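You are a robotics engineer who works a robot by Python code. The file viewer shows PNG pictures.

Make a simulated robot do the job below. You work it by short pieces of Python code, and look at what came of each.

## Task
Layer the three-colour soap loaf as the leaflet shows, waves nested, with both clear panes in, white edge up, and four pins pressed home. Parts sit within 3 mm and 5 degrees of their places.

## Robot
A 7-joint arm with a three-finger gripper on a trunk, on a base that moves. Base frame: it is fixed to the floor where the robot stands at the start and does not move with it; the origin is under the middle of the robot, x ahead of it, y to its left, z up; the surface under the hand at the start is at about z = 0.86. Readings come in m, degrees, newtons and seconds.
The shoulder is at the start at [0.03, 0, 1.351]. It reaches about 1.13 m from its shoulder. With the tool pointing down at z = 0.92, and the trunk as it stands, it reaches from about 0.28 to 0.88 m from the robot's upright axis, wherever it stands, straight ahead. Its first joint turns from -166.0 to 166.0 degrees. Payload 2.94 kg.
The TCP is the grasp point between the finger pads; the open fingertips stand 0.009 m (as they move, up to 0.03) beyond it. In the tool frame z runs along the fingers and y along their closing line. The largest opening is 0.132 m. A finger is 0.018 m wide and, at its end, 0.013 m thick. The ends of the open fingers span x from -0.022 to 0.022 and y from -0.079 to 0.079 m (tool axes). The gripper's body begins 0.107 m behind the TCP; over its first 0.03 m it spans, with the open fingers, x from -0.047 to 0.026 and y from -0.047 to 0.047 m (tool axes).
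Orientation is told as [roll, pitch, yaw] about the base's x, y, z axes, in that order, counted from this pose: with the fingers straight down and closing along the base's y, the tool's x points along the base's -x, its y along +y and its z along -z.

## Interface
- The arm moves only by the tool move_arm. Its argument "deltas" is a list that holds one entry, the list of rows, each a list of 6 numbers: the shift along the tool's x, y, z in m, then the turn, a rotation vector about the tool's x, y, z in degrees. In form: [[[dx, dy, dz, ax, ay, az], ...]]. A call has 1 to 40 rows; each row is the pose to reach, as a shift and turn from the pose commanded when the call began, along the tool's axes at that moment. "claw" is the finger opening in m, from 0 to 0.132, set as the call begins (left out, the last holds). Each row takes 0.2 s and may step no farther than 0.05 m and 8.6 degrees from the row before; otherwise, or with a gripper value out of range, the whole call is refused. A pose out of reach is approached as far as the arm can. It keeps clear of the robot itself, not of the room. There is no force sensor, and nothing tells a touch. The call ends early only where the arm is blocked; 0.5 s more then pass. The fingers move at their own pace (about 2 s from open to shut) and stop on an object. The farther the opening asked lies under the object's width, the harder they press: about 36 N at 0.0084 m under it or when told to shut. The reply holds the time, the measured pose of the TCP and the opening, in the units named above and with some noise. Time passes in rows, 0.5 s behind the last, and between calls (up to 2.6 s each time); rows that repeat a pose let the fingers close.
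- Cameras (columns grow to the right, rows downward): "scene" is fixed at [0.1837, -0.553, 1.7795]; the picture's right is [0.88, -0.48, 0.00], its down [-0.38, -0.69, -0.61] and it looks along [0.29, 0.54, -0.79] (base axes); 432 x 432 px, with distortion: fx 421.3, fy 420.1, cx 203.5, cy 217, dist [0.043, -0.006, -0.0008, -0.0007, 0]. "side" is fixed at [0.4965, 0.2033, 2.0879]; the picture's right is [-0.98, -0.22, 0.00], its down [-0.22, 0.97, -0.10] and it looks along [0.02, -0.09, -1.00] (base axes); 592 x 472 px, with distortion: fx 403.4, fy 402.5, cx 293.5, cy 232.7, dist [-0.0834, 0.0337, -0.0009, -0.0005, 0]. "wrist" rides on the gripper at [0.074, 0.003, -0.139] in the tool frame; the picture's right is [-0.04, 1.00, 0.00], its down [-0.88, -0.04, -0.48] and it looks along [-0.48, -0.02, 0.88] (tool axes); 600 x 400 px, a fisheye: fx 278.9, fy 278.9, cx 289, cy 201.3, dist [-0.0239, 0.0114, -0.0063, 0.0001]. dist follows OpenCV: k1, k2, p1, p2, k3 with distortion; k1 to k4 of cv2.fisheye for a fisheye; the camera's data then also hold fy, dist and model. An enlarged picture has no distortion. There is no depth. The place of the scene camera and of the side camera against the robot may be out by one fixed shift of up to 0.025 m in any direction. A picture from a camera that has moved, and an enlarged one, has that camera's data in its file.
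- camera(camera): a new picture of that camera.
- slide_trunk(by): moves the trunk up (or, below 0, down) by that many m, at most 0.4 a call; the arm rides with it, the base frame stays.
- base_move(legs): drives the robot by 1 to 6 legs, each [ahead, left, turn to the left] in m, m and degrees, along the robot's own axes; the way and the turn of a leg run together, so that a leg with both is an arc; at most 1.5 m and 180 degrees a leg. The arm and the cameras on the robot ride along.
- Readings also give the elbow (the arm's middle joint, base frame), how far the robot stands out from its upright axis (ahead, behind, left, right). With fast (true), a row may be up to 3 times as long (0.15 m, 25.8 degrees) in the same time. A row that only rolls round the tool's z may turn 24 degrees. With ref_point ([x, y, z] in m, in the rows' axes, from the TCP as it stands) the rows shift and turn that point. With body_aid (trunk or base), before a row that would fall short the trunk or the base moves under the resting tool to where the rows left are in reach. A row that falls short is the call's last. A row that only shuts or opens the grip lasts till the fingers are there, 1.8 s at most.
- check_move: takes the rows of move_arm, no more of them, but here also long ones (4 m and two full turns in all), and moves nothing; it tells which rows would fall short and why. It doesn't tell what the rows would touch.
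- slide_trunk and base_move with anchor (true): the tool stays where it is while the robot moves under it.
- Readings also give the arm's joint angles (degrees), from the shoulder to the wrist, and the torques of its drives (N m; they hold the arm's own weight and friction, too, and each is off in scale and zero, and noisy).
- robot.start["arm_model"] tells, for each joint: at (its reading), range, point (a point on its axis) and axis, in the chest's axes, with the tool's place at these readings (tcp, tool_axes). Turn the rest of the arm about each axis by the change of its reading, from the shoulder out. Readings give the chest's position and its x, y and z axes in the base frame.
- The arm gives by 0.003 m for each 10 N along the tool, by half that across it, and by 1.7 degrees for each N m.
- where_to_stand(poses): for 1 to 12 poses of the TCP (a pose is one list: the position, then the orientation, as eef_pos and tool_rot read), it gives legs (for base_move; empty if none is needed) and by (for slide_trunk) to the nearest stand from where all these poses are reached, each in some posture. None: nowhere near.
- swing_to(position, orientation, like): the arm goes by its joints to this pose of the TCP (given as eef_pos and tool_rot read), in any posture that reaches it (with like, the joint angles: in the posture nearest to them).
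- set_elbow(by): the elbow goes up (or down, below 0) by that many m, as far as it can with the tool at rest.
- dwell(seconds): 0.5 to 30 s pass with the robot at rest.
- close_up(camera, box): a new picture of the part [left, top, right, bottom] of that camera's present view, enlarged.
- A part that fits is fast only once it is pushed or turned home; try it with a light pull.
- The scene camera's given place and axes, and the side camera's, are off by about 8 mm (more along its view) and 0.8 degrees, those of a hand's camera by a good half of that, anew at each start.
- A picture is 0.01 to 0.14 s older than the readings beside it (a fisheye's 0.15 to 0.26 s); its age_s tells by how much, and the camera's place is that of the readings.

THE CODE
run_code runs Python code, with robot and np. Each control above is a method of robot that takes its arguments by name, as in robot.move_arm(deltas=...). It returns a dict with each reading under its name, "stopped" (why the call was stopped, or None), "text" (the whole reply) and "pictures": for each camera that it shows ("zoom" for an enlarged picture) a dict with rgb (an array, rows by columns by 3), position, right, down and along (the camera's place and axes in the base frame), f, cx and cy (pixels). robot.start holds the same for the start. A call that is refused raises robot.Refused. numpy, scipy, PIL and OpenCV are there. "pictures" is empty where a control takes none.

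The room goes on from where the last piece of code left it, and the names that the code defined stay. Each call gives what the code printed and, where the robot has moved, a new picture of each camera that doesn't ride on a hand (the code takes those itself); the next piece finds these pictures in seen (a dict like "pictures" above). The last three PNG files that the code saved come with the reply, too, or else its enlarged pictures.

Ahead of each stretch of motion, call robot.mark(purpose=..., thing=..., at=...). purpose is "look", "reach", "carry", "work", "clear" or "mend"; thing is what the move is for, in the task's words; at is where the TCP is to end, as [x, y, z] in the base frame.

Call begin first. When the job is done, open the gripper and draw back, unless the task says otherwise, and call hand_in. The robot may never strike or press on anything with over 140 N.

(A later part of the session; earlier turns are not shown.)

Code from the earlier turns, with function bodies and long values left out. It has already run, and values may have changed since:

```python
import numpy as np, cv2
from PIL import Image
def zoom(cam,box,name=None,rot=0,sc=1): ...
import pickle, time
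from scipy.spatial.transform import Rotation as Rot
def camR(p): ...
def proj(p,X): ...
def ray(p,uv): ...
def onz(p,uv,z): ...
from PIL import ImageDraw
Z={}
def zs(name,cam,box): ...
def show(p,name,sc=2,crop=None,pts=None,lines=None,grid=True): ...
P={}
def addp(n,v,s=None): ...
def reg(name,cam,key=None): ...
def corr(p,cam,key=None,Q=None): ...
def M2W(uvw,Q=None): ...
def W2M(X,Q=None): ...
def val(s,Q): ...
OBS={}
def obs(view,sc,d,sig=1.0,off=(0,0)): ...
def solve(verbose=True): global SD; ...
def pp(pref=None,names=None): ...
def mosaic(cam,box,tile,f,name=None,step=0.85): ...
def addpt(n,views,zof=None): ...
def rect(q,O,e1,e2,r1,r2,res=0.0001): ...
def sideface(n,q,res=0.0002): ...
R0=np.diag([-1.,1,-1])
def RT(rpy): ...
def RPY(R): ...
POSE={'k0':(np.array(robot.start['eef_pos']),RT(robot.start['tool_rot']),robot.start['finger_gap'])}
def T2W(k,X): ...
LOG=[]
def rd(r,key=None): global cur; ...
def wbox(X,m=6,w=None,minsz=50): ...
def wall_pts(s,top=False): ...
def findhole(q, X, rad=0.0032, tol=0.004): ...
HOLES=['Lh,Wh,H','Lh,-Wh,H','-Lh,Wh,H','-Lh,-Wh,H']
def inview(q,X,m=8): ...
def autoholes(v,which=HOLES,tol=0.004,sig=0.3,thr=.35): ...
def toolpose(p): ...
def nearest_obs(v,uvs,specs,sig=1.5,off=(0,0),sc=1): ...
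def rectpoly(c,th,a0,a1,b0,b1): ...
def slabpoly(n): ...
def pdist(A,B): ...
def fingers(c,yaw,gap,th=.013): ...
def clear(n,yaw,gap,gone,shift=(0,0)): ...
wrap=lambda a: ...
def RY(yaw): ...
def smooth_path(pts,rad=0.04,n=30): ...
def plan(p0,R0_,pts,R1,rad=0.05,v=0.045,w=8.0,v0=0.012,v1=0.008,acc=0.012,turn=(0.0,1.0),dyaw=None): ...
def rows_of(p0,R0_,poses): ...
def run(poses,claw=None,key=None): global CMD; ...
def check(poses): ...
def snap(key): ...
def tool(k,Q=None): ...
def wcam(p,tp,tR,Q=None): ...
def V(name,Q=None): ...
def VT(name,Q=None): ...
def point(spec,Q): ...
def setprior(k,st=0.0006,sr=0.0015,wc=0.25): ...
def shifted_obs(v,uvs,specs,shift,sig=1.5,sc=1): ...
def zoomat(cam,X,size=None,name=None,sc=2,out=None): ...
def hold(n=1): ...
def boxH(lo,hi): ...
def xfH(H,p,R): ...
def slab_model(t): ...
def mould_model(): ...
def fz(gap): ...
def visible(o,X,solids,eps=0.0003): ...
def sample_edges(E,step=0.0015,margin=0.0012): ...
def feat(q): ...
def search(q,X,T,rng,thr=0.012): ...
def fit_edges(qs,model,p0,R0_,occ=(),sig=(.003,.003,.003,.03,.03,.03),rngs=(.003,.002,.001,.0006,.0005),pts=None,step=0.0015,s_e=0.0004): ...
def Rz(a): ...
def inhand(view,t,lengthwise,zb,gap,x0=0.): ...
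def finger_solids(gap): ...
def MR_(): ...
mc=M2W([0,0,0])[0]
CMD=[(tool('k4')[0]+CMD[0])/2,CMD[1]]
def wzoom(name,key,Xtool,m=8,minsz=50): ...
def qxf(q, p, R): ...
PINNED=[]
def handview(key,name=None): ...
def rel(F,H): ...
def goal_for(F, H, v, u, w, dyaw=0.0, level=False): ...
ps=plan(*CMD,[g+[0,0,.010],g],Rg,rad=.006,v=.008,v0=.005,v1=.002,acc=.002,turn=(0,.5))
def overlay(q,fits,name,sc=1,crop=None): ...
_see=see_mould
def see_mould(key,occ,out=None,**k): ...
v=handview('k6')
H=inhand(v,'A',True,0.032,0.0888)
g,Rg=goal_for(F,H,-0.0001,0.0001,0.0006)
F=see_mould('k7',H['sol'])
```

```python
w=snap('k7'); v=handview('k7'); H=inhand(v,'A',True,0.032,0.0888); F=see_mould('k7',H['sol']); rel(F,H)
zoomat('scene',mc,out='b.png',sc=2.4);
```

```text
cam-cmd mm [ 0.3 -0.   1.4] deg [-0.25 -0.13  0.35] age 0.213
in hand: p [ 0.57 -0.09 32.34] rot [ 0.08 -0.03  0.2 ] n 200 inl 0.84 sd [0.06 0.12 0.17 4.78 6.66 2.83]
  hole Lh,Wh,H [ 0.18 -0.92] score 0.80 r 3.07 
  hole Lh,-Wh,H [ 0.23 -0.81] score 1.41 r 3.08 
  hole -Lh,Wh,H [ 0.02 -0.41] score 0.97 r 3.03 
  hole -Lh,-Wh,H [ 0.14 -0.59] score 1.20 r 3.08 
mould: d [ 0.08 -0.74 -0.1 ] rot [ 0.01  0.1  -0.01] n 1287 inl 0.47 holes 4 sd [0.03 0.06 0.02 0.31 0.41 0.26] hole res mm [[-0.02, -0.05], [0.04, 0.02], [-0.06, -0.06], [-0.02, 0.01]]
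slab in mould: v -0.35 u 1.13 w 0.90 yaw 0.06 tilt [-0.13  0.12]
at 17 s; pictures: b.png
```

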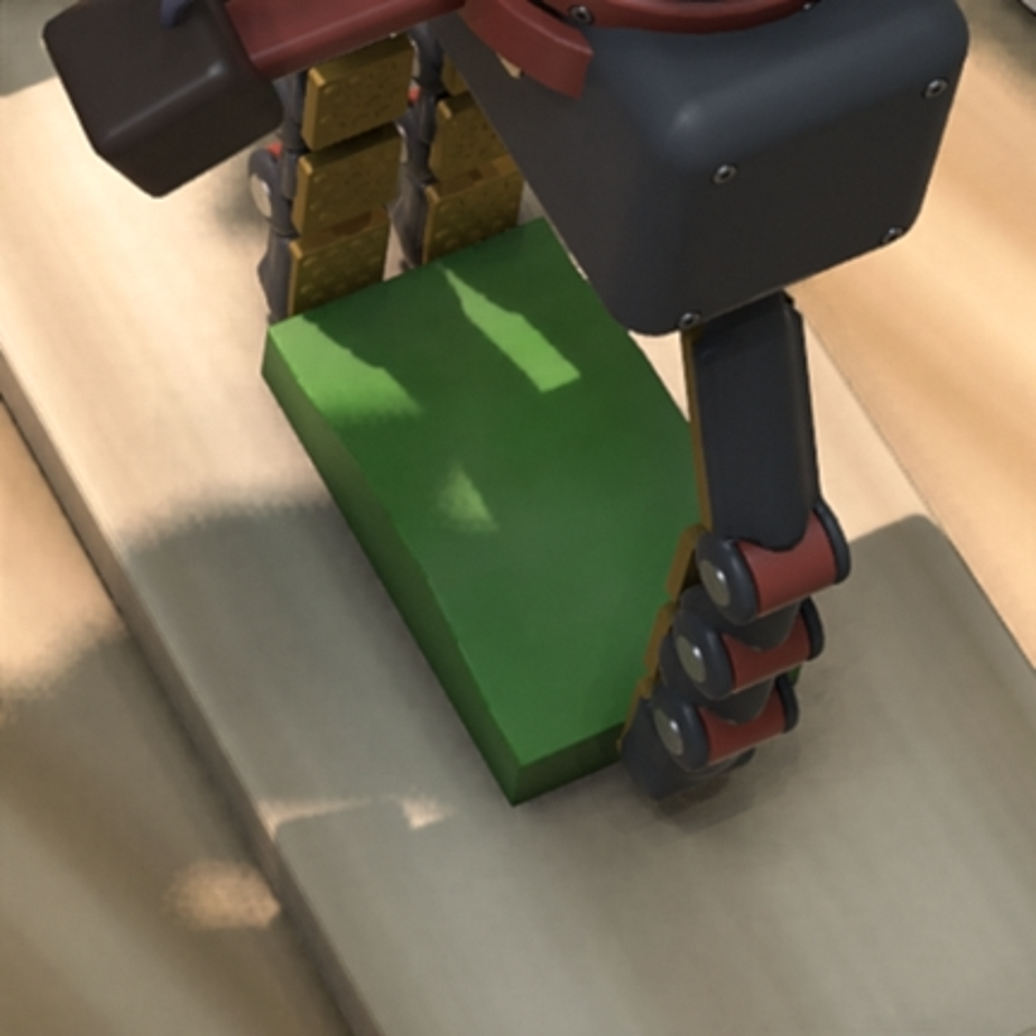

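```python
def mould_check():
    q=zoomat('scene',point('-Lh,0,H',P),name='tmp')
    out=[]
    for h in HOLES[2:]:
        if h in PINNED: continue
        uv,Y,mx,r=findhole(q,point(h,P)); out.append((h,np.round((Y-point(h,P))[:2]*1000,2).tolist(),round(mx,2)))
    q=zoomat('scene',point('Lh,0,H',P),name='tmp')
    for h in HOLES[:2]:
        if h in PINNED: continue
        uv,Y,mx,r=findhole(q,point(h,P)); out.append((h,np.round((Y-point(h,P))[:2]*1000,2).tolist(),round(mx,2)))
    print('mould check',out)
mould_check()
for k in list(OBS):
    if k.startswith('k7_'): OBS.pop(k)
t0=time.time(); solve(False); print(time.time()-t0); pp(('wrist','m','L','W','H,','tz','sL','sW','k5','k6','A1'))
def slabc(n): return np.array([P[n+'_x'],P[n+'_y'],P['tz']])
def yaw_for(n,near): 
    a=np.degrees(P[n+'_a']); return a+90*np.round((near-a)/90)
robot.mark(purpose='clear',thing='green bottom slab',at=[0.543,-0.18,1.02])
r=run(hold(1),claw=0.097)
c=slabc('A1'); robot.mark(purpose='reach',thing='green bottom slab',at=[round(float(x),3) for x in c+[0,0,.036]])
CMD[0]=CMD[0]+np.array([.001,0,.0008]); CMD[1]=Rot.from_rotvec(np.radians([-.15,-.1,.35])).as_matrix()@CMD[1]
p0=CMD[0]
ps=plan(*CMD,[[p0[0],p0[1],1.025],[c[0],c[1],1.025],c+[0,0,.085]],RY(yaw_for('A1',21)),rad=[0,.05,.06,0],v0=.006,v1=.008,turn=(.22,.85))
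r=run(ps,key='k8'); w=snap('k8'); setprior('k8'); show(w,'a.png',2)
```

```text
mould check [('-Lh,Wh,H', [0.04, 0.01], 1.18), ('-Lh,-Wh,H', [0.06, 0.01], 1.3), ('Lh,Wh,H', [-0.03, -0.03], 1.04), ('Lh,-Wh,H', [-0.06, 0.11], 1.3)]
23.192646503448486
wrist_tx -4.0±0.2; wrist_rx -0.4±0.9; wrist_ty -6.1±0.5; wrist_ry -3.9±1.0; wrist_tz -0.4±1.3; wrist_rz -2.2±0.9; mx 543.3±0.6; my -181.2±0.4; mz 875.9±1.4; ma -76.3±0.8; Lin 136.8±0.2; Lb 144.6±0.2; Lo 165.9±0.2; Wo 51.8±0.1; Ws1 28.6±0.1; Ws2 40.4±0.1; Lh 152.2±0.2; Wh 34.5±0.0; Lp 179.5±0.3; Wp 64.6±0.2; sL 88.6±0.1; sW 53.4±0.1; tz 864.3±1.4; A1_x 517.6±0.6; A1_y 106.4±0.4; A1_a -2776.1±4.4; k5_tx 0.6±0.3; k5_rx -0.3±1.0; k5_ty -0.9±0.4; k5_ry 0.9±1.1; k5_tz 1.6±0.3; k5_rz -1.8±0.9; k6_tx -0.8±0.3; k6_rx -0.9±1.0; k6_ty 0.6±0.4; k6_ry -0.8±1.2; k6_tz 0.1±0.3; k6_rz -0.1±1.0
t 17.8 pos [0.5443, -0.1809, 0.9062] rot [-0.1, -0.1, -4.5] gap 0.0963 stop None j [33.4, 43.5, 32.7, 76.3, 0.1, 27.1, -29.1]
   rows 1 reading-cmd mm [ 2.2  0.1 -1.6] deg [-0.11 -0.09  0.42]
t 21.3 pos [0.5203, 0.1041, 0.9477] rot [0.1, -0.1, 20.9] gap 0.0963 stop None j [6.3, 26.3, 40.8, 95.2, 0.6, 17.5, -27.7]
   rows 13 reading-cmd mm [ 2.7 -2.3 -1.6] deg [ 0.13 -0.06 -0.04]
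   cam-cmd mm [ 0.9 -1.9 -0.6] deg [-0.   -0.1  -0.17] age 0.198
at 21 s; pictures: scene, side, a.png
```

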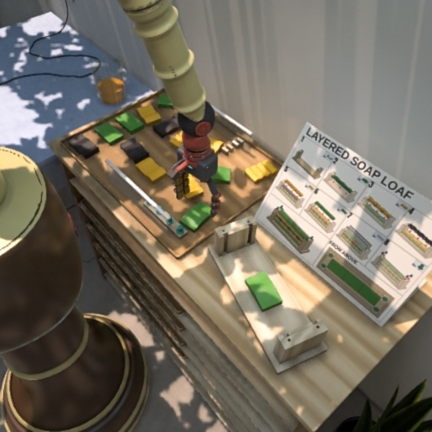

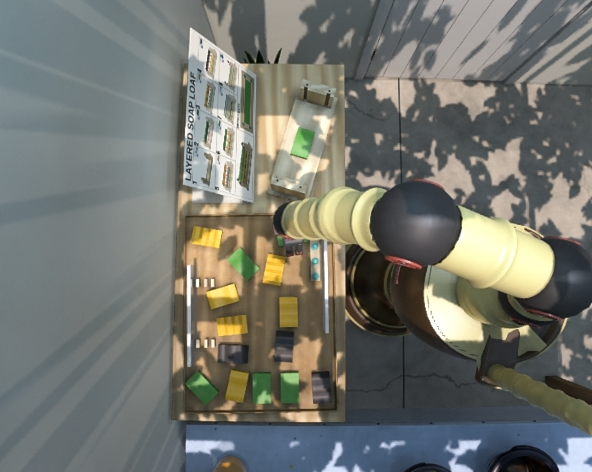

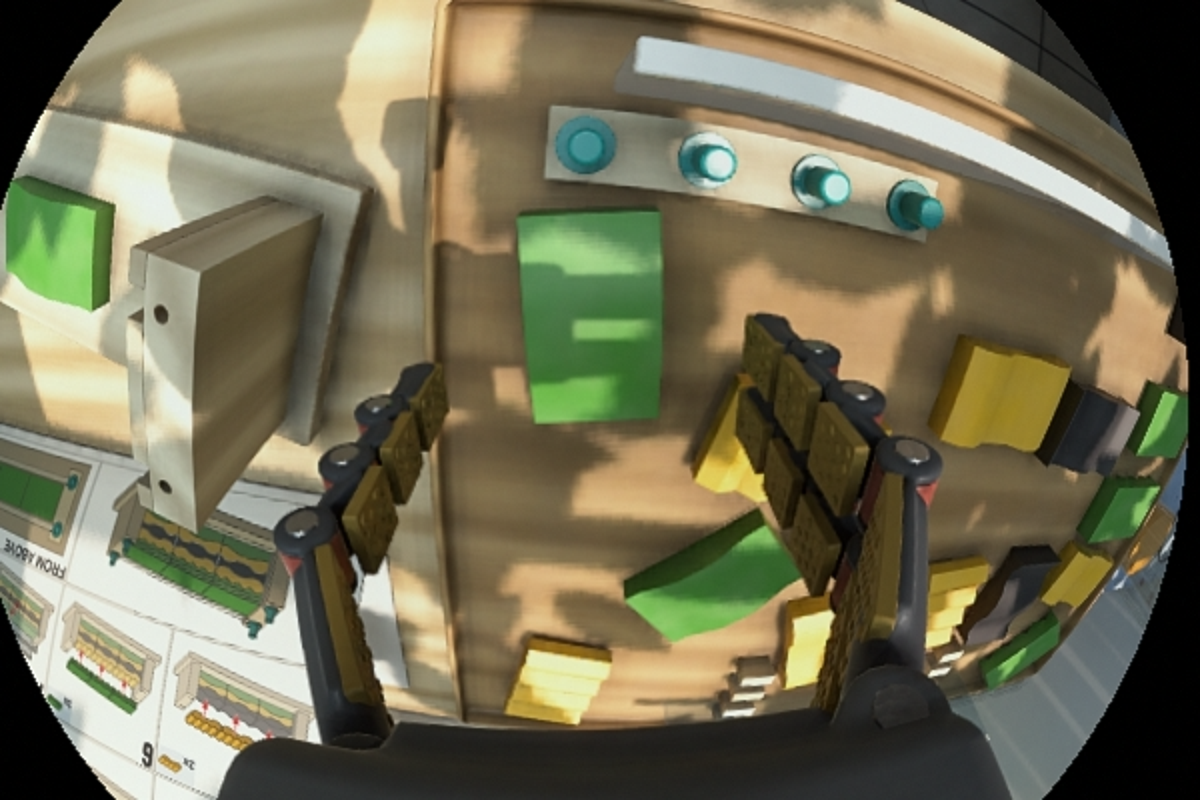

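```python
def see_slab(key,n,gap,out=None,rngs=(.004,.002,.001,.0006,.0005)):
    tp,tR=tool(key); p0=tR.T@(slabc(n)-tp); R=tR.T@Rz(np.degrees(P[n+'_a'])); m=slab_model(n[0])
    q=wzoom(key+'_s',key,p0+m[0].reshape(-1,3)@R.T,14)
    f=fit_edges([q],m,p0,R,finger_solids(gap),sig=(.003,.003,.001,.003,.003,.01),rngs=rngs); f['q']=q
    print(n,'seen: d',np.round(f['x'][:3]*1000,2),'rot',np.round(np.degrees(f['x'][3:]),2),'n',f['n'],'inl %.2f'%f['inl'],'tool frame',np.round(f['p']*1000,1))
    if out: overlay(q,[(f,q)],out,1.3)
    return f
PLACED={}
def placed_solids(skip=None):
    out=[]
    for n,(v,u,w) in PLACED.items():
        if n!=skip: out+=[xfH(h,np.array([v,u,w]),Rz(90)) for h in slab_model(n[0])[1]]
    return out
def verify(n,out=None,cams=('side','scene')):
    v,u,w=PLACED[n]; X=M2W([u,v,w])[0]; mp=M2W([0,0,0])[0]
    qs=[qxf(zoomat(c,X,name='v_'+c),mp,MR_()) for c in cams]
    f=fit_edges(qs,slab_model(n[0]),np.array([v,u,w]),Rz(90),mould_model()[1]+placed_solids(n),sig=(.003,.003,.002,.01,.01,.02),rngs=(.0025,.0015,.001,.0008))
    e=f['R'][:,0]; print(n,'placed at v %.2f u %.2f w %.2f'%tuple(f['p']*1000),'yaw %.2f'%np.degrees(np.arctan2(-e[0],e[1])),'tilt',np.round(np.degrees(f['R'][:2,2]),2),'n',f['n'],'inl %.2f'%f['inl'])
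    if out:
        ims=[]
        for q in qs:
            c=proj(q,f['p'])[0].astype(int); ims.append(overlay(q,[(f,q)],None,2,(c[0]-150,c[1]-150,c[0]+150,c[1]+150)))
        Image.fromarray(np.hstack(ims)).save(out)
    return f
PLACED['A3']=(0,0.001,0); verify('A3','b.png')
w=snap('k8'); S=see_slab('k8','A1',0.0963,'a.png')
```

```text
A3 placed at v 0.85 u 0.18 w 0.85 yaw -0.08 tilt [-0.41 -0.11] n 504 inl 0.66
   cam-cmd mm [ 0.9 -1.9 -0.6] deg [-0.   -0.1  -0.17] age 0.198
A1 seen: d [ 1.51  1.72 -0.39] rot [-0.   -0.12  0.06] n 205 inl 0.85 tool frame [ 3.   1.1 84. ]
at 21 s; pictures: b.png, a.png
```

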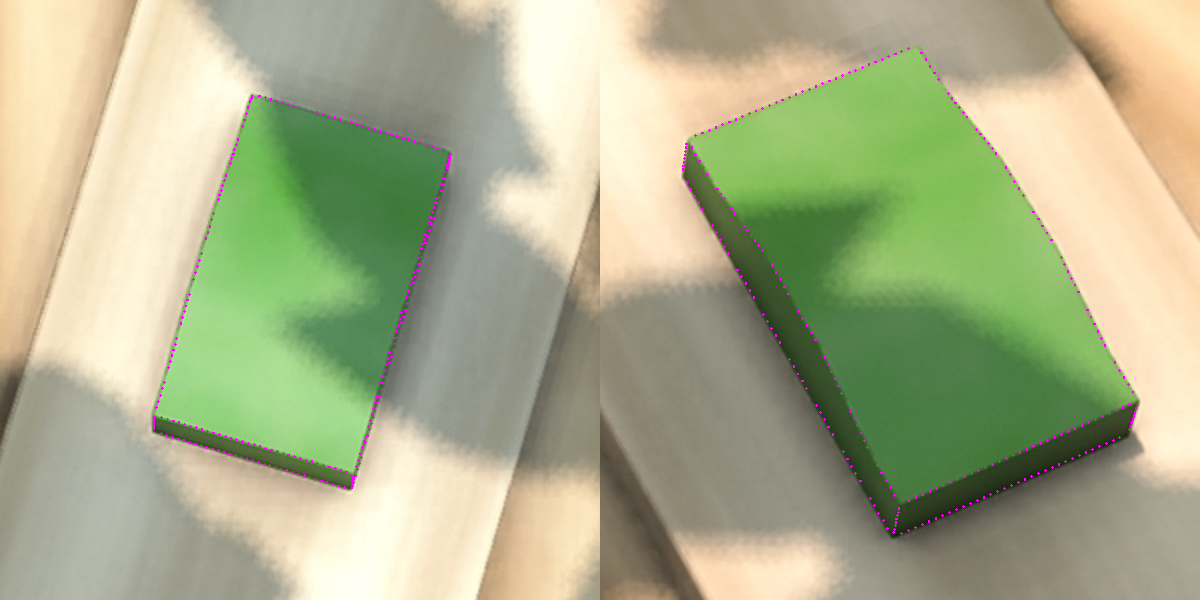

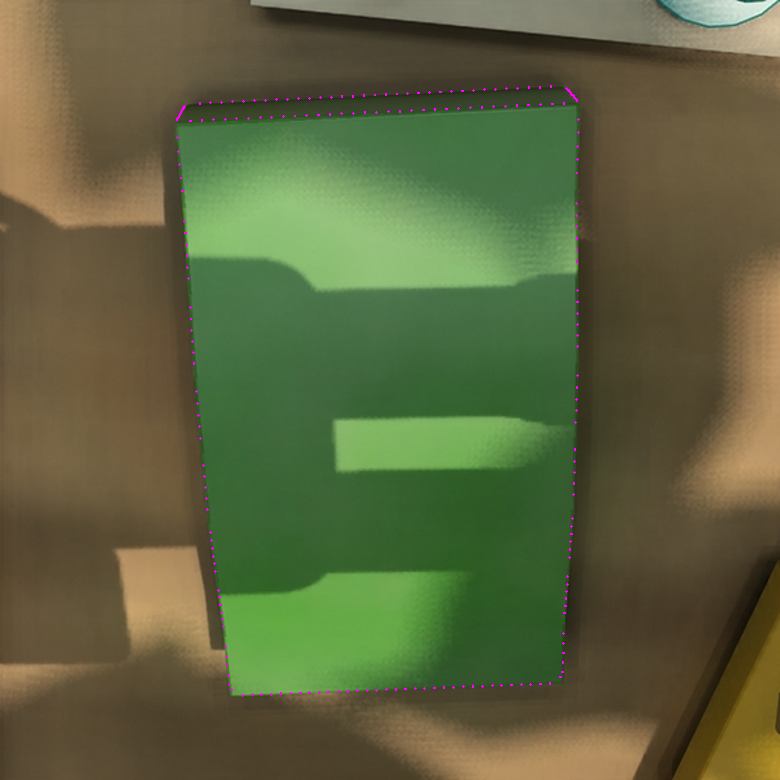

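```python
PLACED['A3']=(0.0008,0.0002,0)
def r3(x): return [round(float(a),3) for a in x]
def resync(key):
    # believed commanded pose := best estimate of the real pose
    global CMD
    CMD=[x.copy() for x in tool(key)]
def descend_to(S,key,zb,claw,lengthwise=False,dy=0.,dx=0.):
    resync(key)
    e=S['R'][:,1 if lengthwise else 0]; e=e*np.sign(e[0]); ew=CMD[1]@e; yaw=np.degrees(np.arctan2(-ew[1],-ew[0])); Rg=RY(yaw)
    g=CMD[0]+CMD[1]@S['p']+Rg@np.array([dx,dy,-zb])
    ps=plan(*CMD,[g+[0,0,.028],g],Rg,rad=.012,v=.02,v0=.008,v1=.003,acc=.005,turn=(0,.5))
    return run(ps,claw=claw)
KN=[8]
def nk():
    KN[0]+=1; return f'k{KN[0]}'
def look():
    k=nk(); POSE[k]=(np.array(cur['eef_pos']),RT(cur['tool_rot']),cur['finger_gap']); snap(k); setprior(k,wc=.45); return k
r=descend_to(S,'k8',0.0355,0.063)
k=look(); S=see_slab(k,'A1',cur['finger_gap']); show(Z[k],'a.png',2)
zoomat('scene',slabc('A1'),out='b.png',sc=2.4);
```

```text
t 22.7 pos [0.5172, 0.1059, 0.899] rot [0.0, 0.1, 20.7] gap 0.0622 stop None j [6.2, 31.8, 42.5, 91.7, 0.6, 13.8, -27.7]
   rows 5 reading-cmd mm [ 0.4  1.6 -0.4] deg [-0.04  0.09 -0.3 ]
   cam-cmd mm [-0.3  0.1  1. ] deg [-0.01  0.13 -0.2 ] age 0.227
A1 seen: d [ 1.46  0.41 -0.81] rot [ 0.01 -0.16 -0.07] n 205 inl 0.84 tool frame [ 0.3  0.5 36.2]
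at 23 s; pictures: scene, side, a.png, b.png
```

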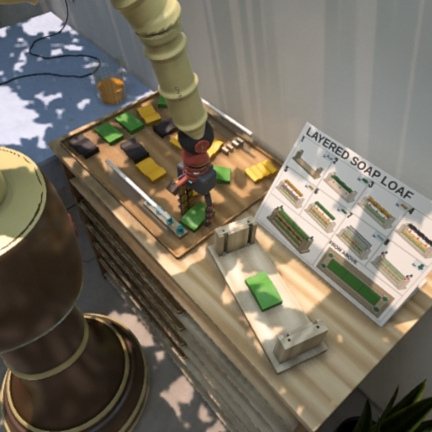

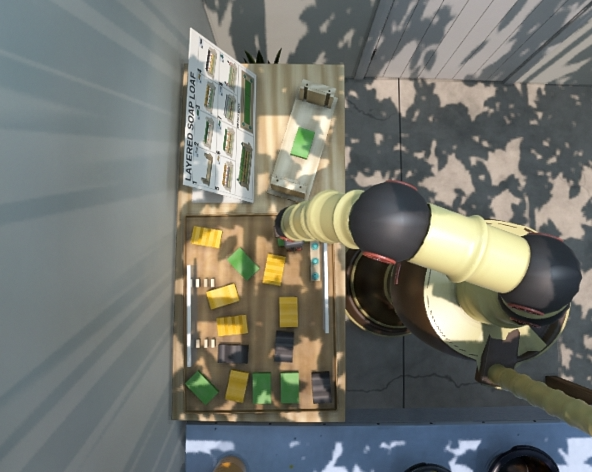

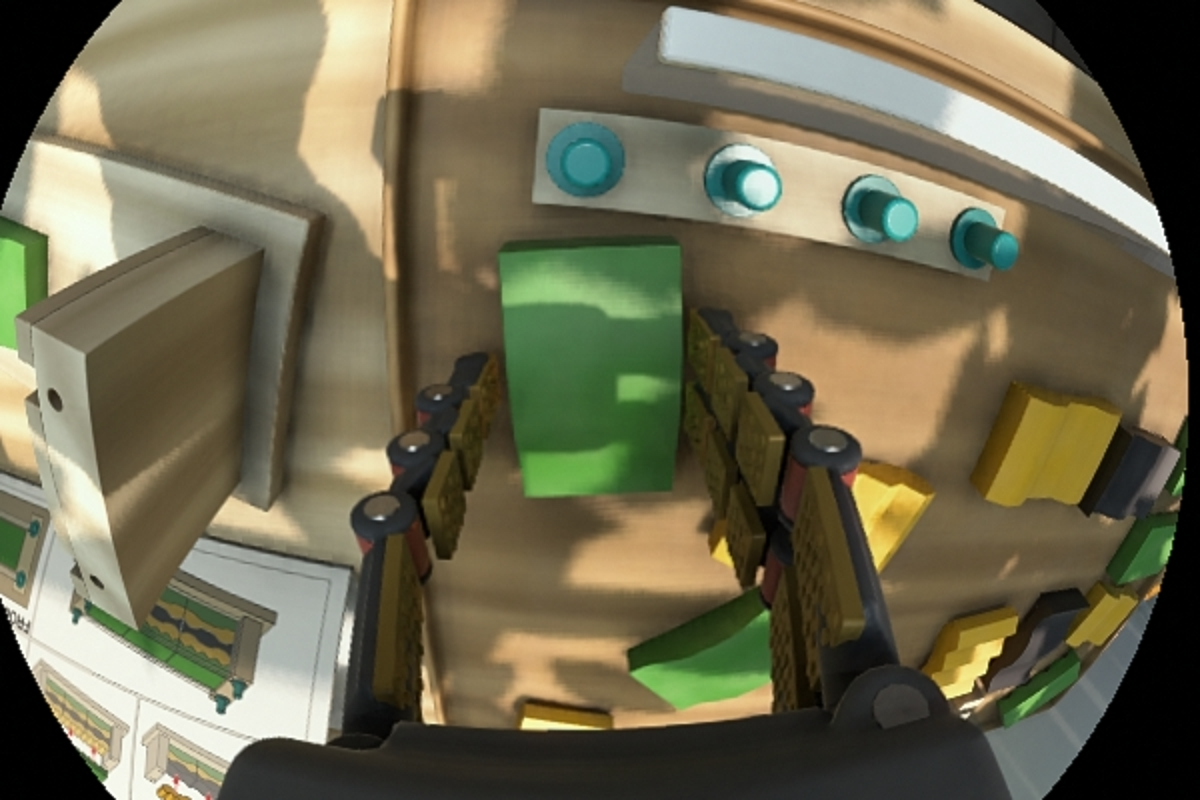

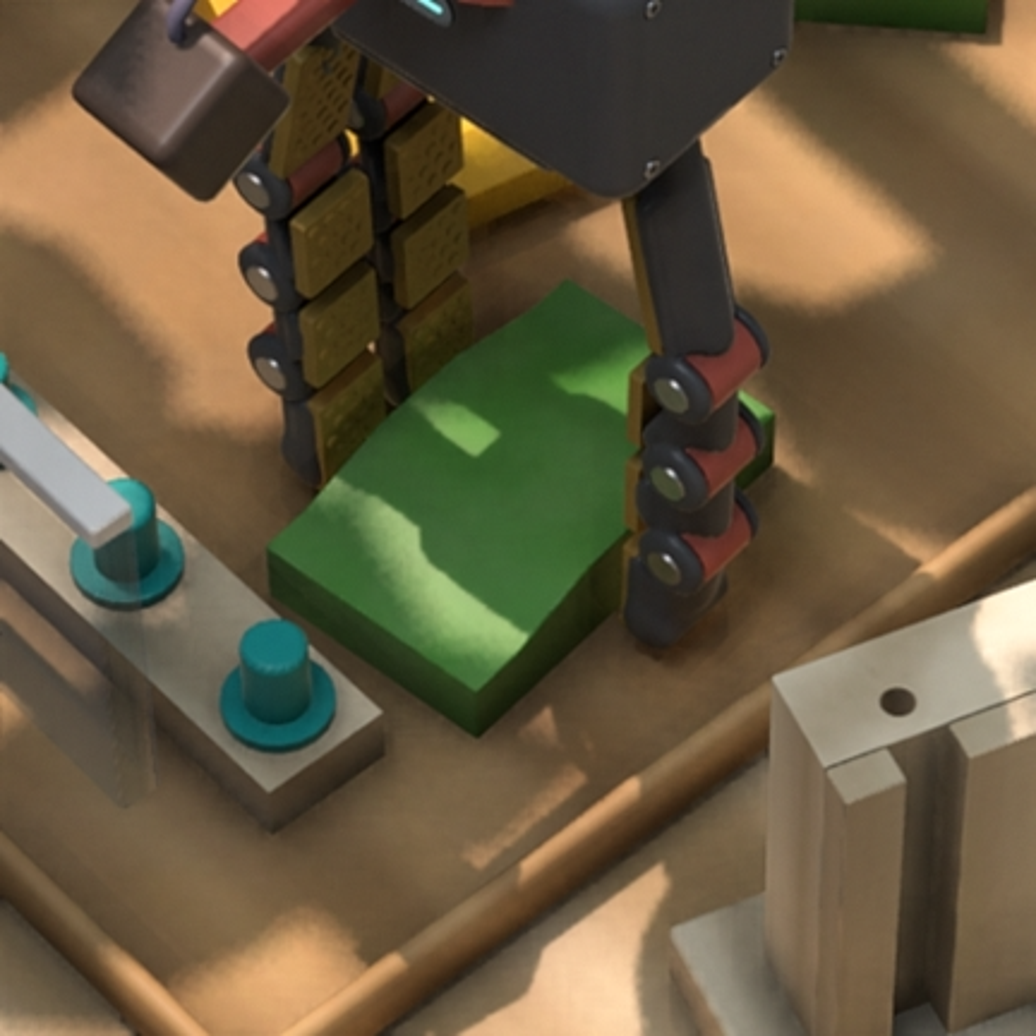

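```python
mosaic('wrist',[255,35,520,150],(90,90),1400,'w9_pins'); reg('w9_pins','wrist',k)
show('w9_pins','a.png',.9)
g=cur['finger_gap']/2; tips=np.array([[x,g,fz(2*g)] for x in(.022,.004,-.004,-.022)]+[[x,-g,fz(2*g)] for x in(.009,-.009)])
q=wzoom('w9_f',k,tips,12); show(q,'b.png',2,pts=proj(q,tips))
```

```text
at 23 s; pictures: a.png, b.png
```

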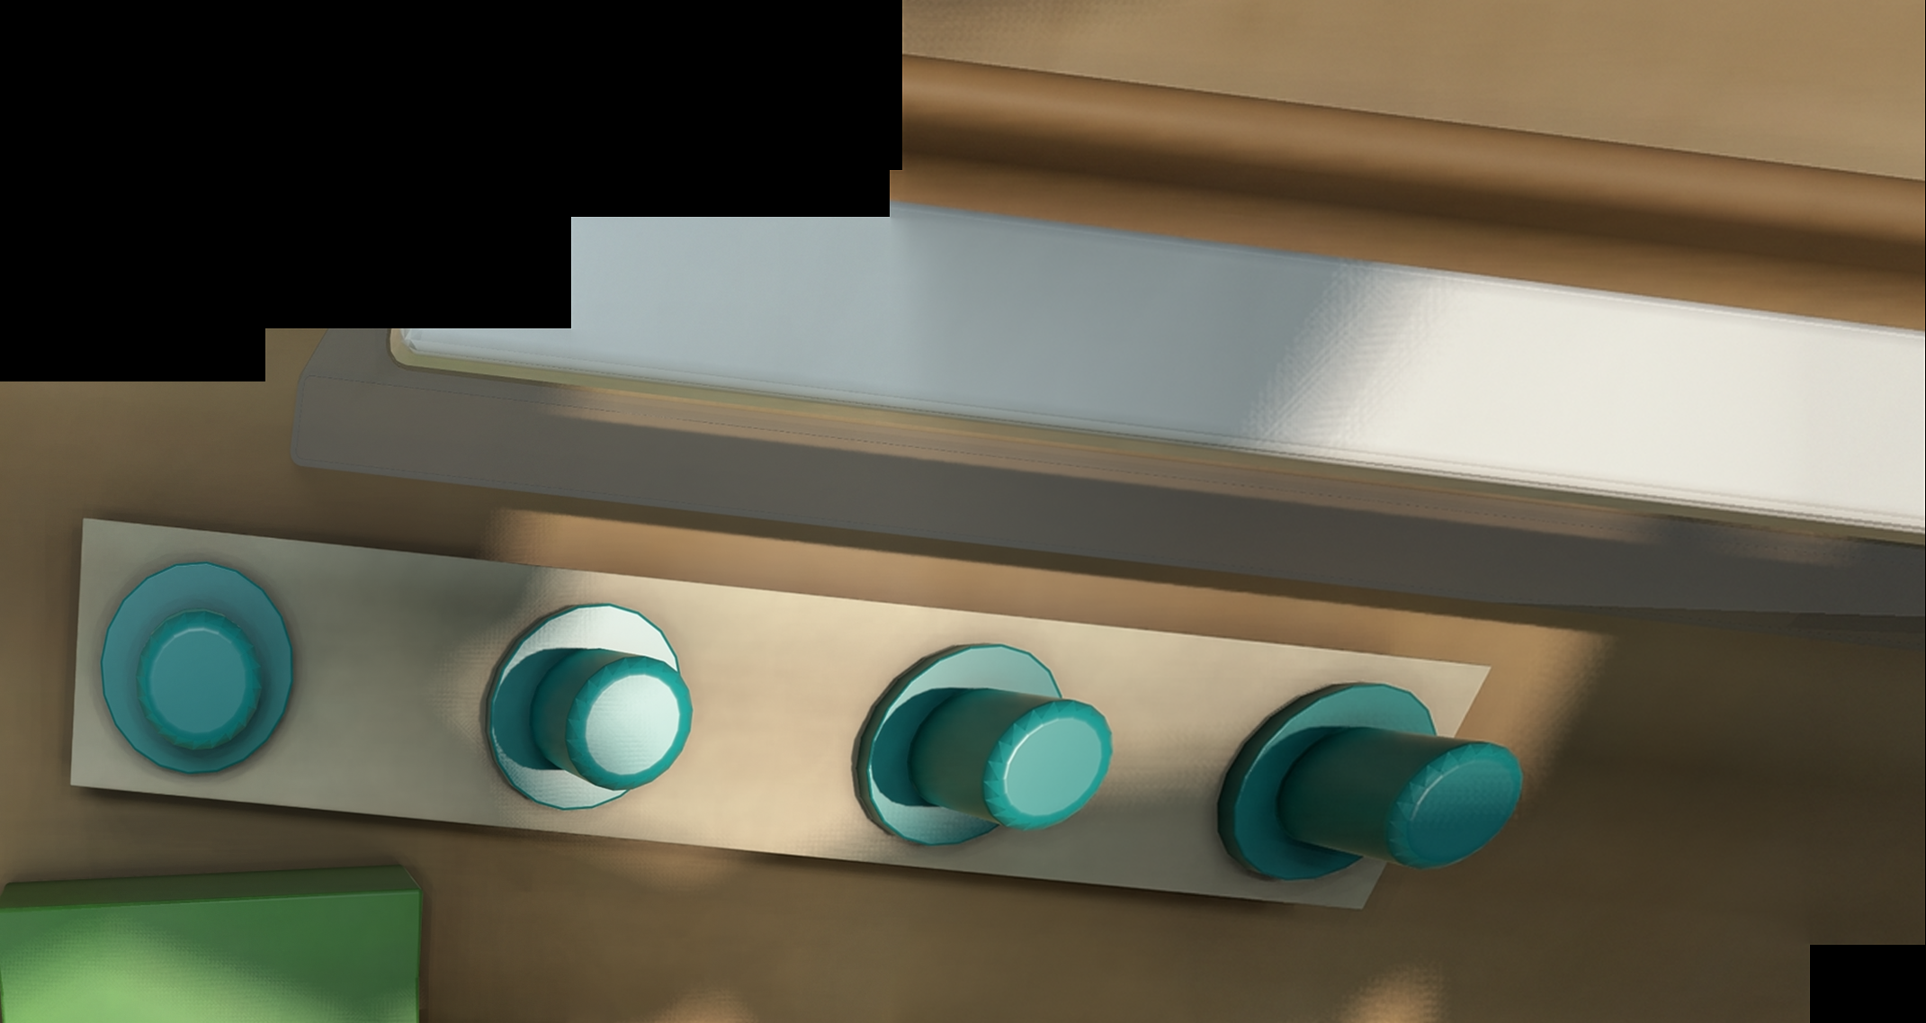

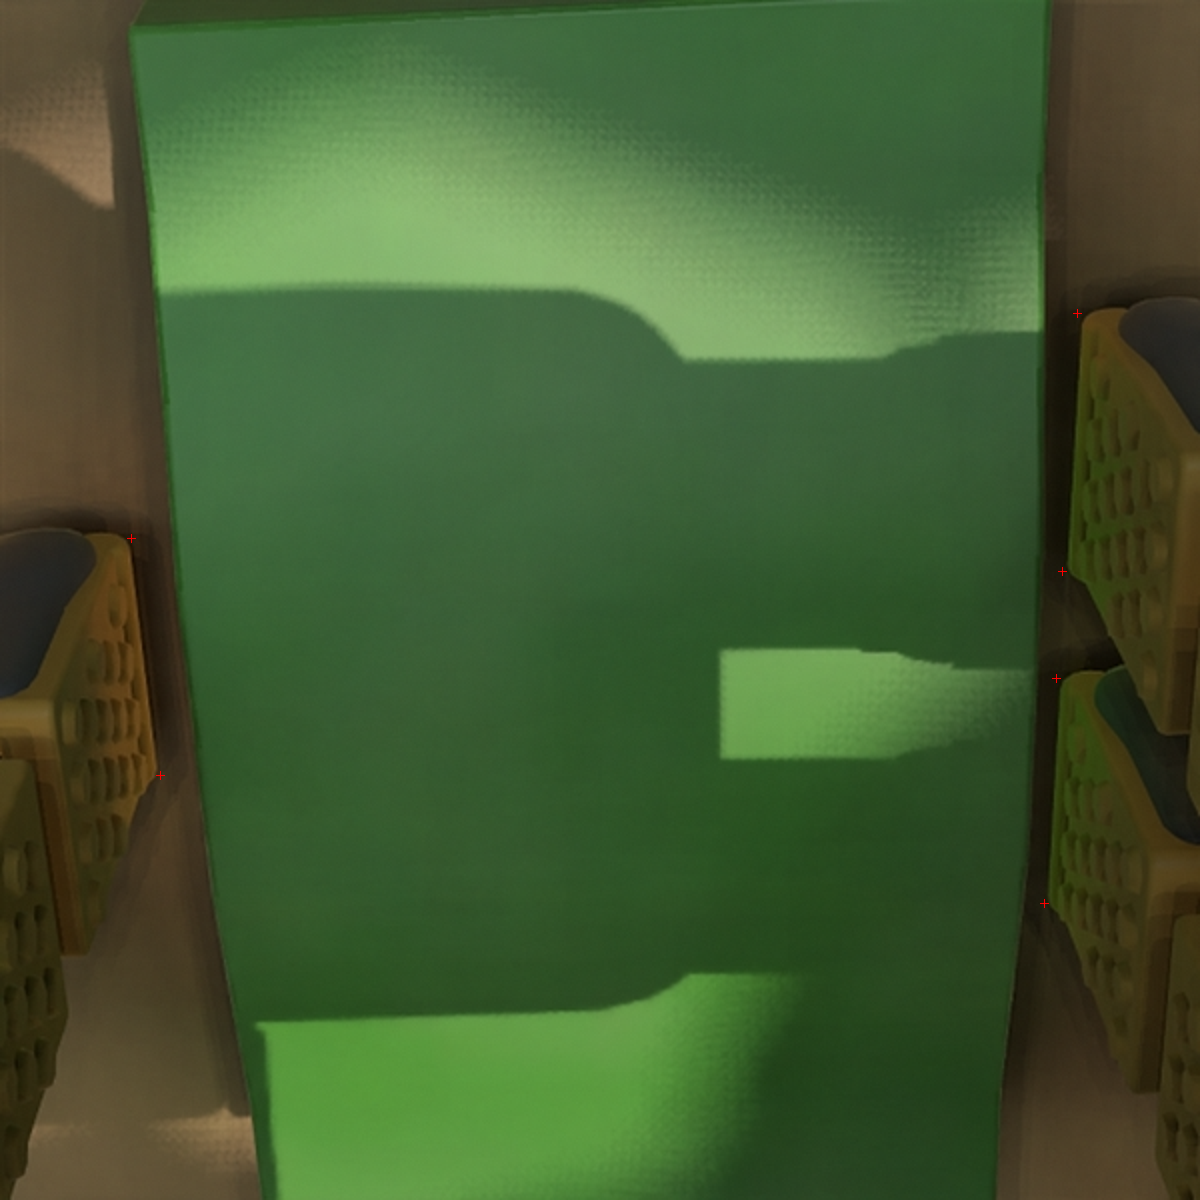

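```python
PITCH=0.0906; BASE={'A':0,'B':.0144,'C':.0288,'D':.0432,'E':.0568}
def plen(p0,pts): return np.r_[0,np.cumsum(np.linalg.norm(np.diff(np.array([p0]+list(pts),float),axis=0),axis=1))]
def path_len(p0,pts,rad): X=smooth_path([p0]+list(pts),rad); return np.linalg.norm(np.diff(X,axis=0),axis=1).sum()
def carry(n,slot,zb,yaw,claw,what,via=(),xo=0.,hov=0.026,key=None,lift=None):
    if key: resync(key)
    w0=BASE[n[0]]; p0=CMD[0]; Rg=RY(yaw); off=-(Rg@np.array([xo,0,0])); wt=max(0.122,w0+hov+0.03)
    uh=slot*(PITCH-0.004); ut=slot*(PITCH-0.020)
    top=M2W([ut,0,wt+zb])[0]+off; hv=M2W([uh,0,w0+hov+zb])[0]+off
    robot.mark(purpose='carry',thing=what,at=r3(M2W([slot*PITCH,0,w0+zb])[0]))
    pts=[[p0[0],p0[1],lift or top[2]]]+[[a,b,top[2]] for a,b in via]+[top,hv]
    rad=[0,.06]+[.1]*len(via)+[.032 if slot>0 else .05,0]
    L=path_len(p0,pts,rad); t1=L-np.linalg.norm(top-hv)-(0.0 if slot>0 else 0.0)
    ps=plan(*CMD,pts,Rg,rad=rad,v0=.006,v1=.005,turn=(.085/L,t1/L))
    return run(hold(1)+ps,claw=claw)
ma=np.degrees(P['ma']); zb=S['p'][2]
r=carry('A1',1,zb,ma+90,0.047,'green bottom slab',key=k)
```

```text
t 27.9 pos [0.5494, -0.0938, 0.9364] rot [-0.1, -0.1, 85.6] gap 0.0537 stop None j [25.9, 35.5, 36.1, 82.8, 0.4, 25.2, -112.1]
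   rows 17 reading-cmd mm [-0.5  1.  -1.7] deg [ 0.09 -0.11 -0.03]
at 28 s; pictures: scene, side
```

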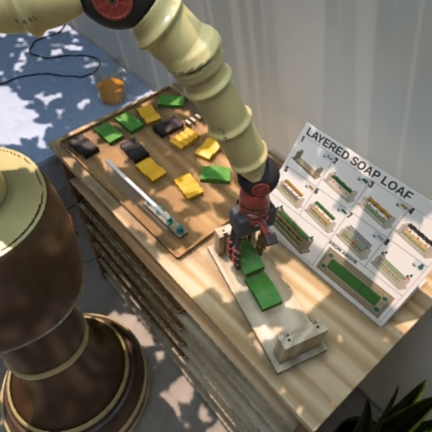

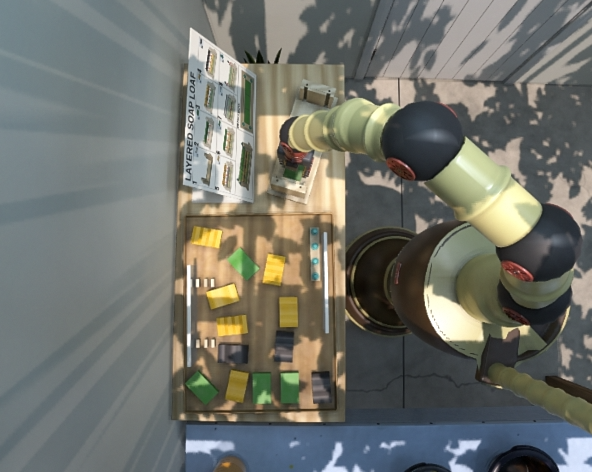

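```python
def inhand(view,t,lengthwise,zb,gap,x0=0.,sz=.001):
    q=VT(view); R=R0@Rz(90 if lengthwise else 0)
    sig=(.0005,.003,sz,.01,.005,.01) if lengthwise else (.003,.0005,sz,.005,.01,.01)
    f=fit_edges([q],slab_model(t),np.array([x0,0,zb]),R,finger_solids(gap),sig=sig); f['q']=q
    print('in hand: p',np.round(f['p']*1000,2),'rot',np.round(np.degrees(f['x'][3:]),2),'n',f['n'],'inl %.2f'%f['inl']); return f
def measure(t,zb,lengthwise=False,pics=True):
    global H,F,k
    k=look(); v=handview(k); H=inhand(v,t,lengthwise,zb,cur['finger_gap'])
    tp,tR=tool(k); p0=tR.T@(M2W([0,0,0])[0]-tp); Rm=tR.T@MR_()
    F=see_mould(k,H['sol']+[xfH(h,p0,Rm) for h in placed_solids()]); d,R=rel(F,H)
    a=overlay(H['q'],[(H,H['q']),(F,H['q'])],None,.75); b=[overlay(q,[(F,q)],None,.68) for q in F['qs']]; b=np.vstack(b)
    h=max(a.shape[0],b.shape[0]); pad=lambda x:np.pad(x,((0,h-x.shape[0]),(0,0),(0,0)))
    Image.fromarray(np.hstack([pad(a),pad(b)])).save('a.png'); return d
d=measure('A',zb); show(Z[k],'b.png',2)
```

```text
cam-cmd mm [-0.2  1.3  0.1] deg [ 0.15 -0.14  0.12] age 0.209
in hand: p [-0.18 -0.09 34.84] rot [0.01 0.65 0.04] n 204 inl 0.89
mould: d [0.25 0.59 0.63] rot [0.19 0.01 0.01] n 89 inl 0.76 holes 0 sd [0.65 0.41 0.7  4.72 3.84 4.94] hole res mm []
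slab in mould: v -0.56 u 87.45 w 25.51 yaw 0.08 tilt [-0.11  0.71]
at 28 s; pictures: a.png, b.png
```

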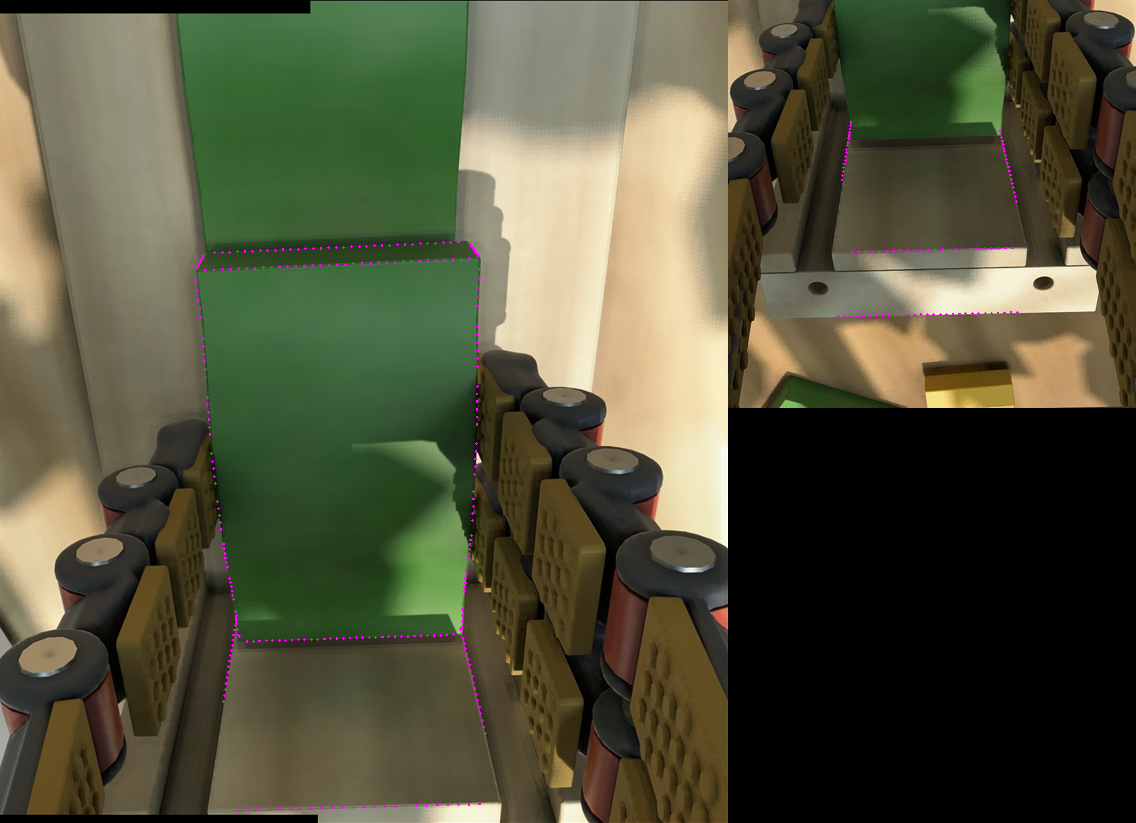

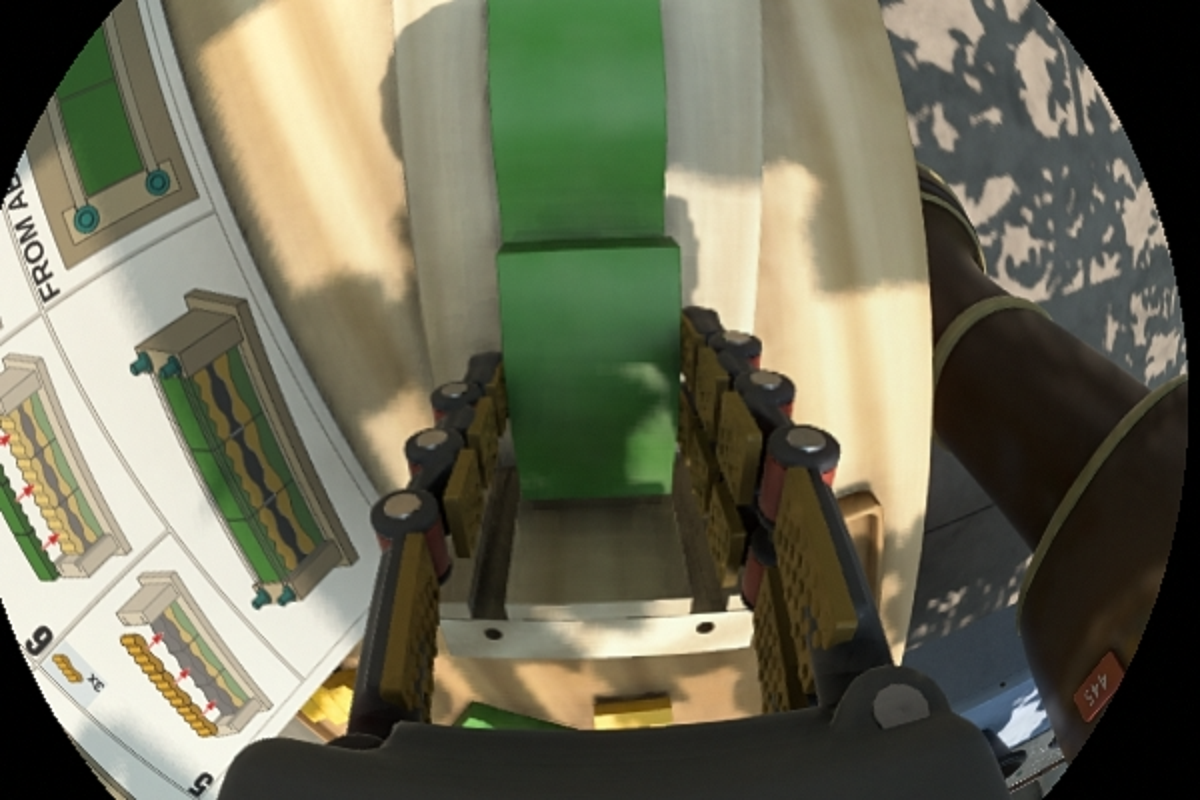

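```python
def finger_solids(gap):
    z=fz(gap)+.0005; g=gap/2+.0008; zk=z-.072; m=(g-.0275)/(zk+.107); out=[]
    for s,hw in((1,.023),(-1,.010)):
        lo=lambda a,b:(min(s*a,s*b),max(s*a,s*b))
        y=lo(g,g+.013); out.append(boxH([-hw,y[0],z-.022],[hw,y[1],z+.0005]))
        y=lo(g,g+.018); out.append(boxH([-hw-.002,y[0],zk-.006],[hw+.002,y[1],z-.018]))
        c=.0275+.107*m
        out.append((np.array([[1,0,0],[-1,0,0],[0,0,1],[0,0,-1],[0,-s,m],[0,s,-m]],float),np.array([hw+.002,hw+.002,zk,.11,-c,c+.02])))
    return out+[boxH([-.05,-.05,-.2],[.028,.05,-.105])]
d=measure('A',zb)
```

```text
cam-cmd mm [-0.2  1.3  0.1] deg [ 0.15 -0.14  0.12] age 0.209
in hand: p [-0.18 -0.09 34.84] rot [0.01 0.65 0.05] n 204 inl 0.88
  hole Lh,Wh,H [0.27 1.77] score 0.69 r 3.08 
  hole Lh,-Wh,H [0.08 1.85] score 1.14 r 3.10 
mould: d [0.07 1.4  0.24] rot [ 0.06  0.03 -0.02] n 140 inl 0.88 holes 2 sd [0.41 0.35 0.59 3.77 3.09 4.06] hole res mm [[-0.03, 0.02], [0.03, 0.01]]
slab in mould: v -0.44 u 86.59 w 26.09 yaw 0.11 tilt [-0.13  0.59]
at 28 s; pictures: a.png
```

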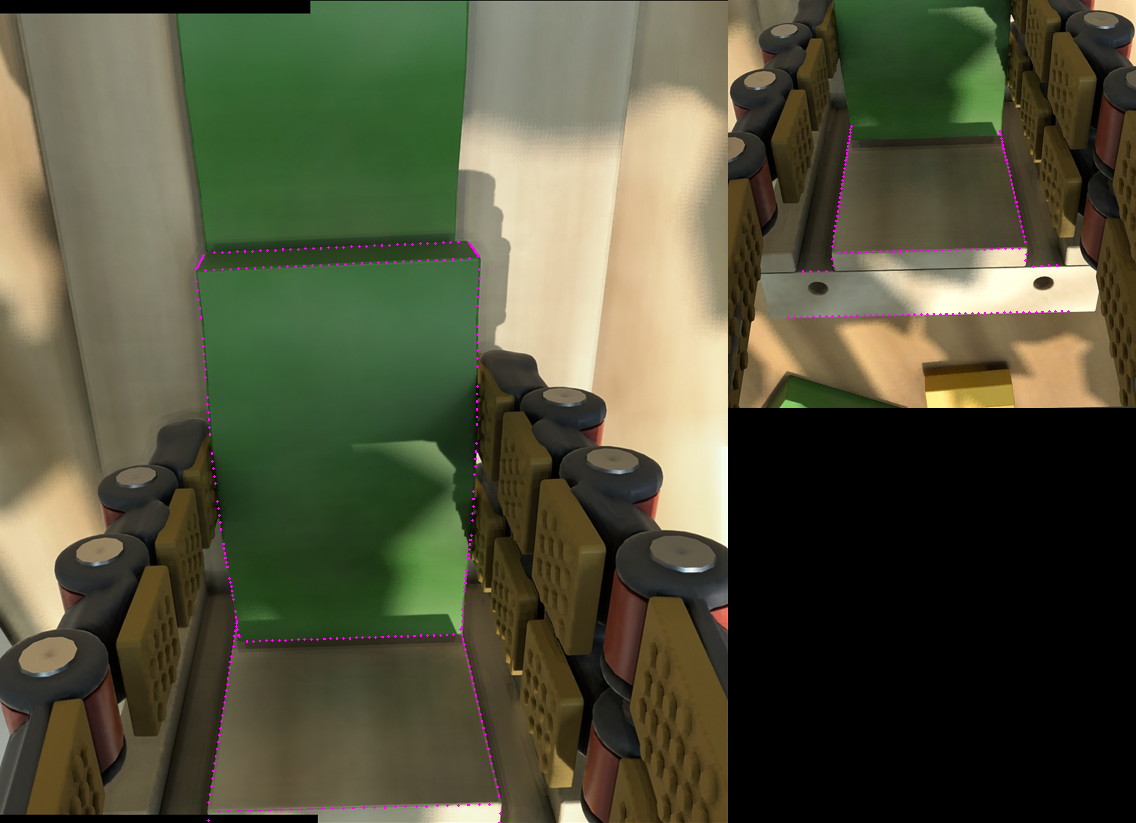

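```python
P['sL'],P['sW']=0.0890,0.0537
d=measure('A',zb)
def setdown(v,u,w,free=0.008):
    g,Rg=goal_for(F,H,v,u,w); up=np.array([0,0,1.]); dz=CMD[0][2]-g[2]
    ps=plan(*CMD,[g+up*(dz-free*.6),g],Rg,rad=.004,v=.007,v0=.003,v1=.0015,acc=.002,turn=(0,.35))
    return run(ps)
r=setdown(0.0002,0.0907,0.0003)
```

```text
cam-cmd mm [-0.2  1.3  0.1] deg [ 0.15 -0.14  0.12] age 0.209
in hand: p [-0.62 -0.08 35.66] rot [0.   0.55 0.05] n 206 inl 0.77
  hole Lh,Wh,H [0.27 1.78] score 0.70 r 3.08 
  hole Lh,-Wh,H [0.08 1.85] score 1.15 r 3.09 
mould: d [0.12 1.43 0.21] rot [0.07 0.05 0.  ] n 140 inl 0.87 holes 2 sd [0.41 0.35 0.59 3.76 3.08 4.05] hole res mm [[-0.03, 0.02], [0.03, 0.01]]
slab in mould: v -0.46 u 86.99 w 25.29 yaw 0.08 tilt [-0.15  0.49]
t 29.4 pos [0.5515, -0.0906, 0.9128] rot [0.0, -0.1, 85.6] gap 0.0537 stop None j [25.5, 38.2, 36.6, 81.2, 0.5, 23.8, -111.8]
   rows 6 reading-cmd mm [ 0.7  0.6 -0.3] deg [ 0.1  -0.01  0.05]
at 29 s; pictures: scene, side, a.png
```

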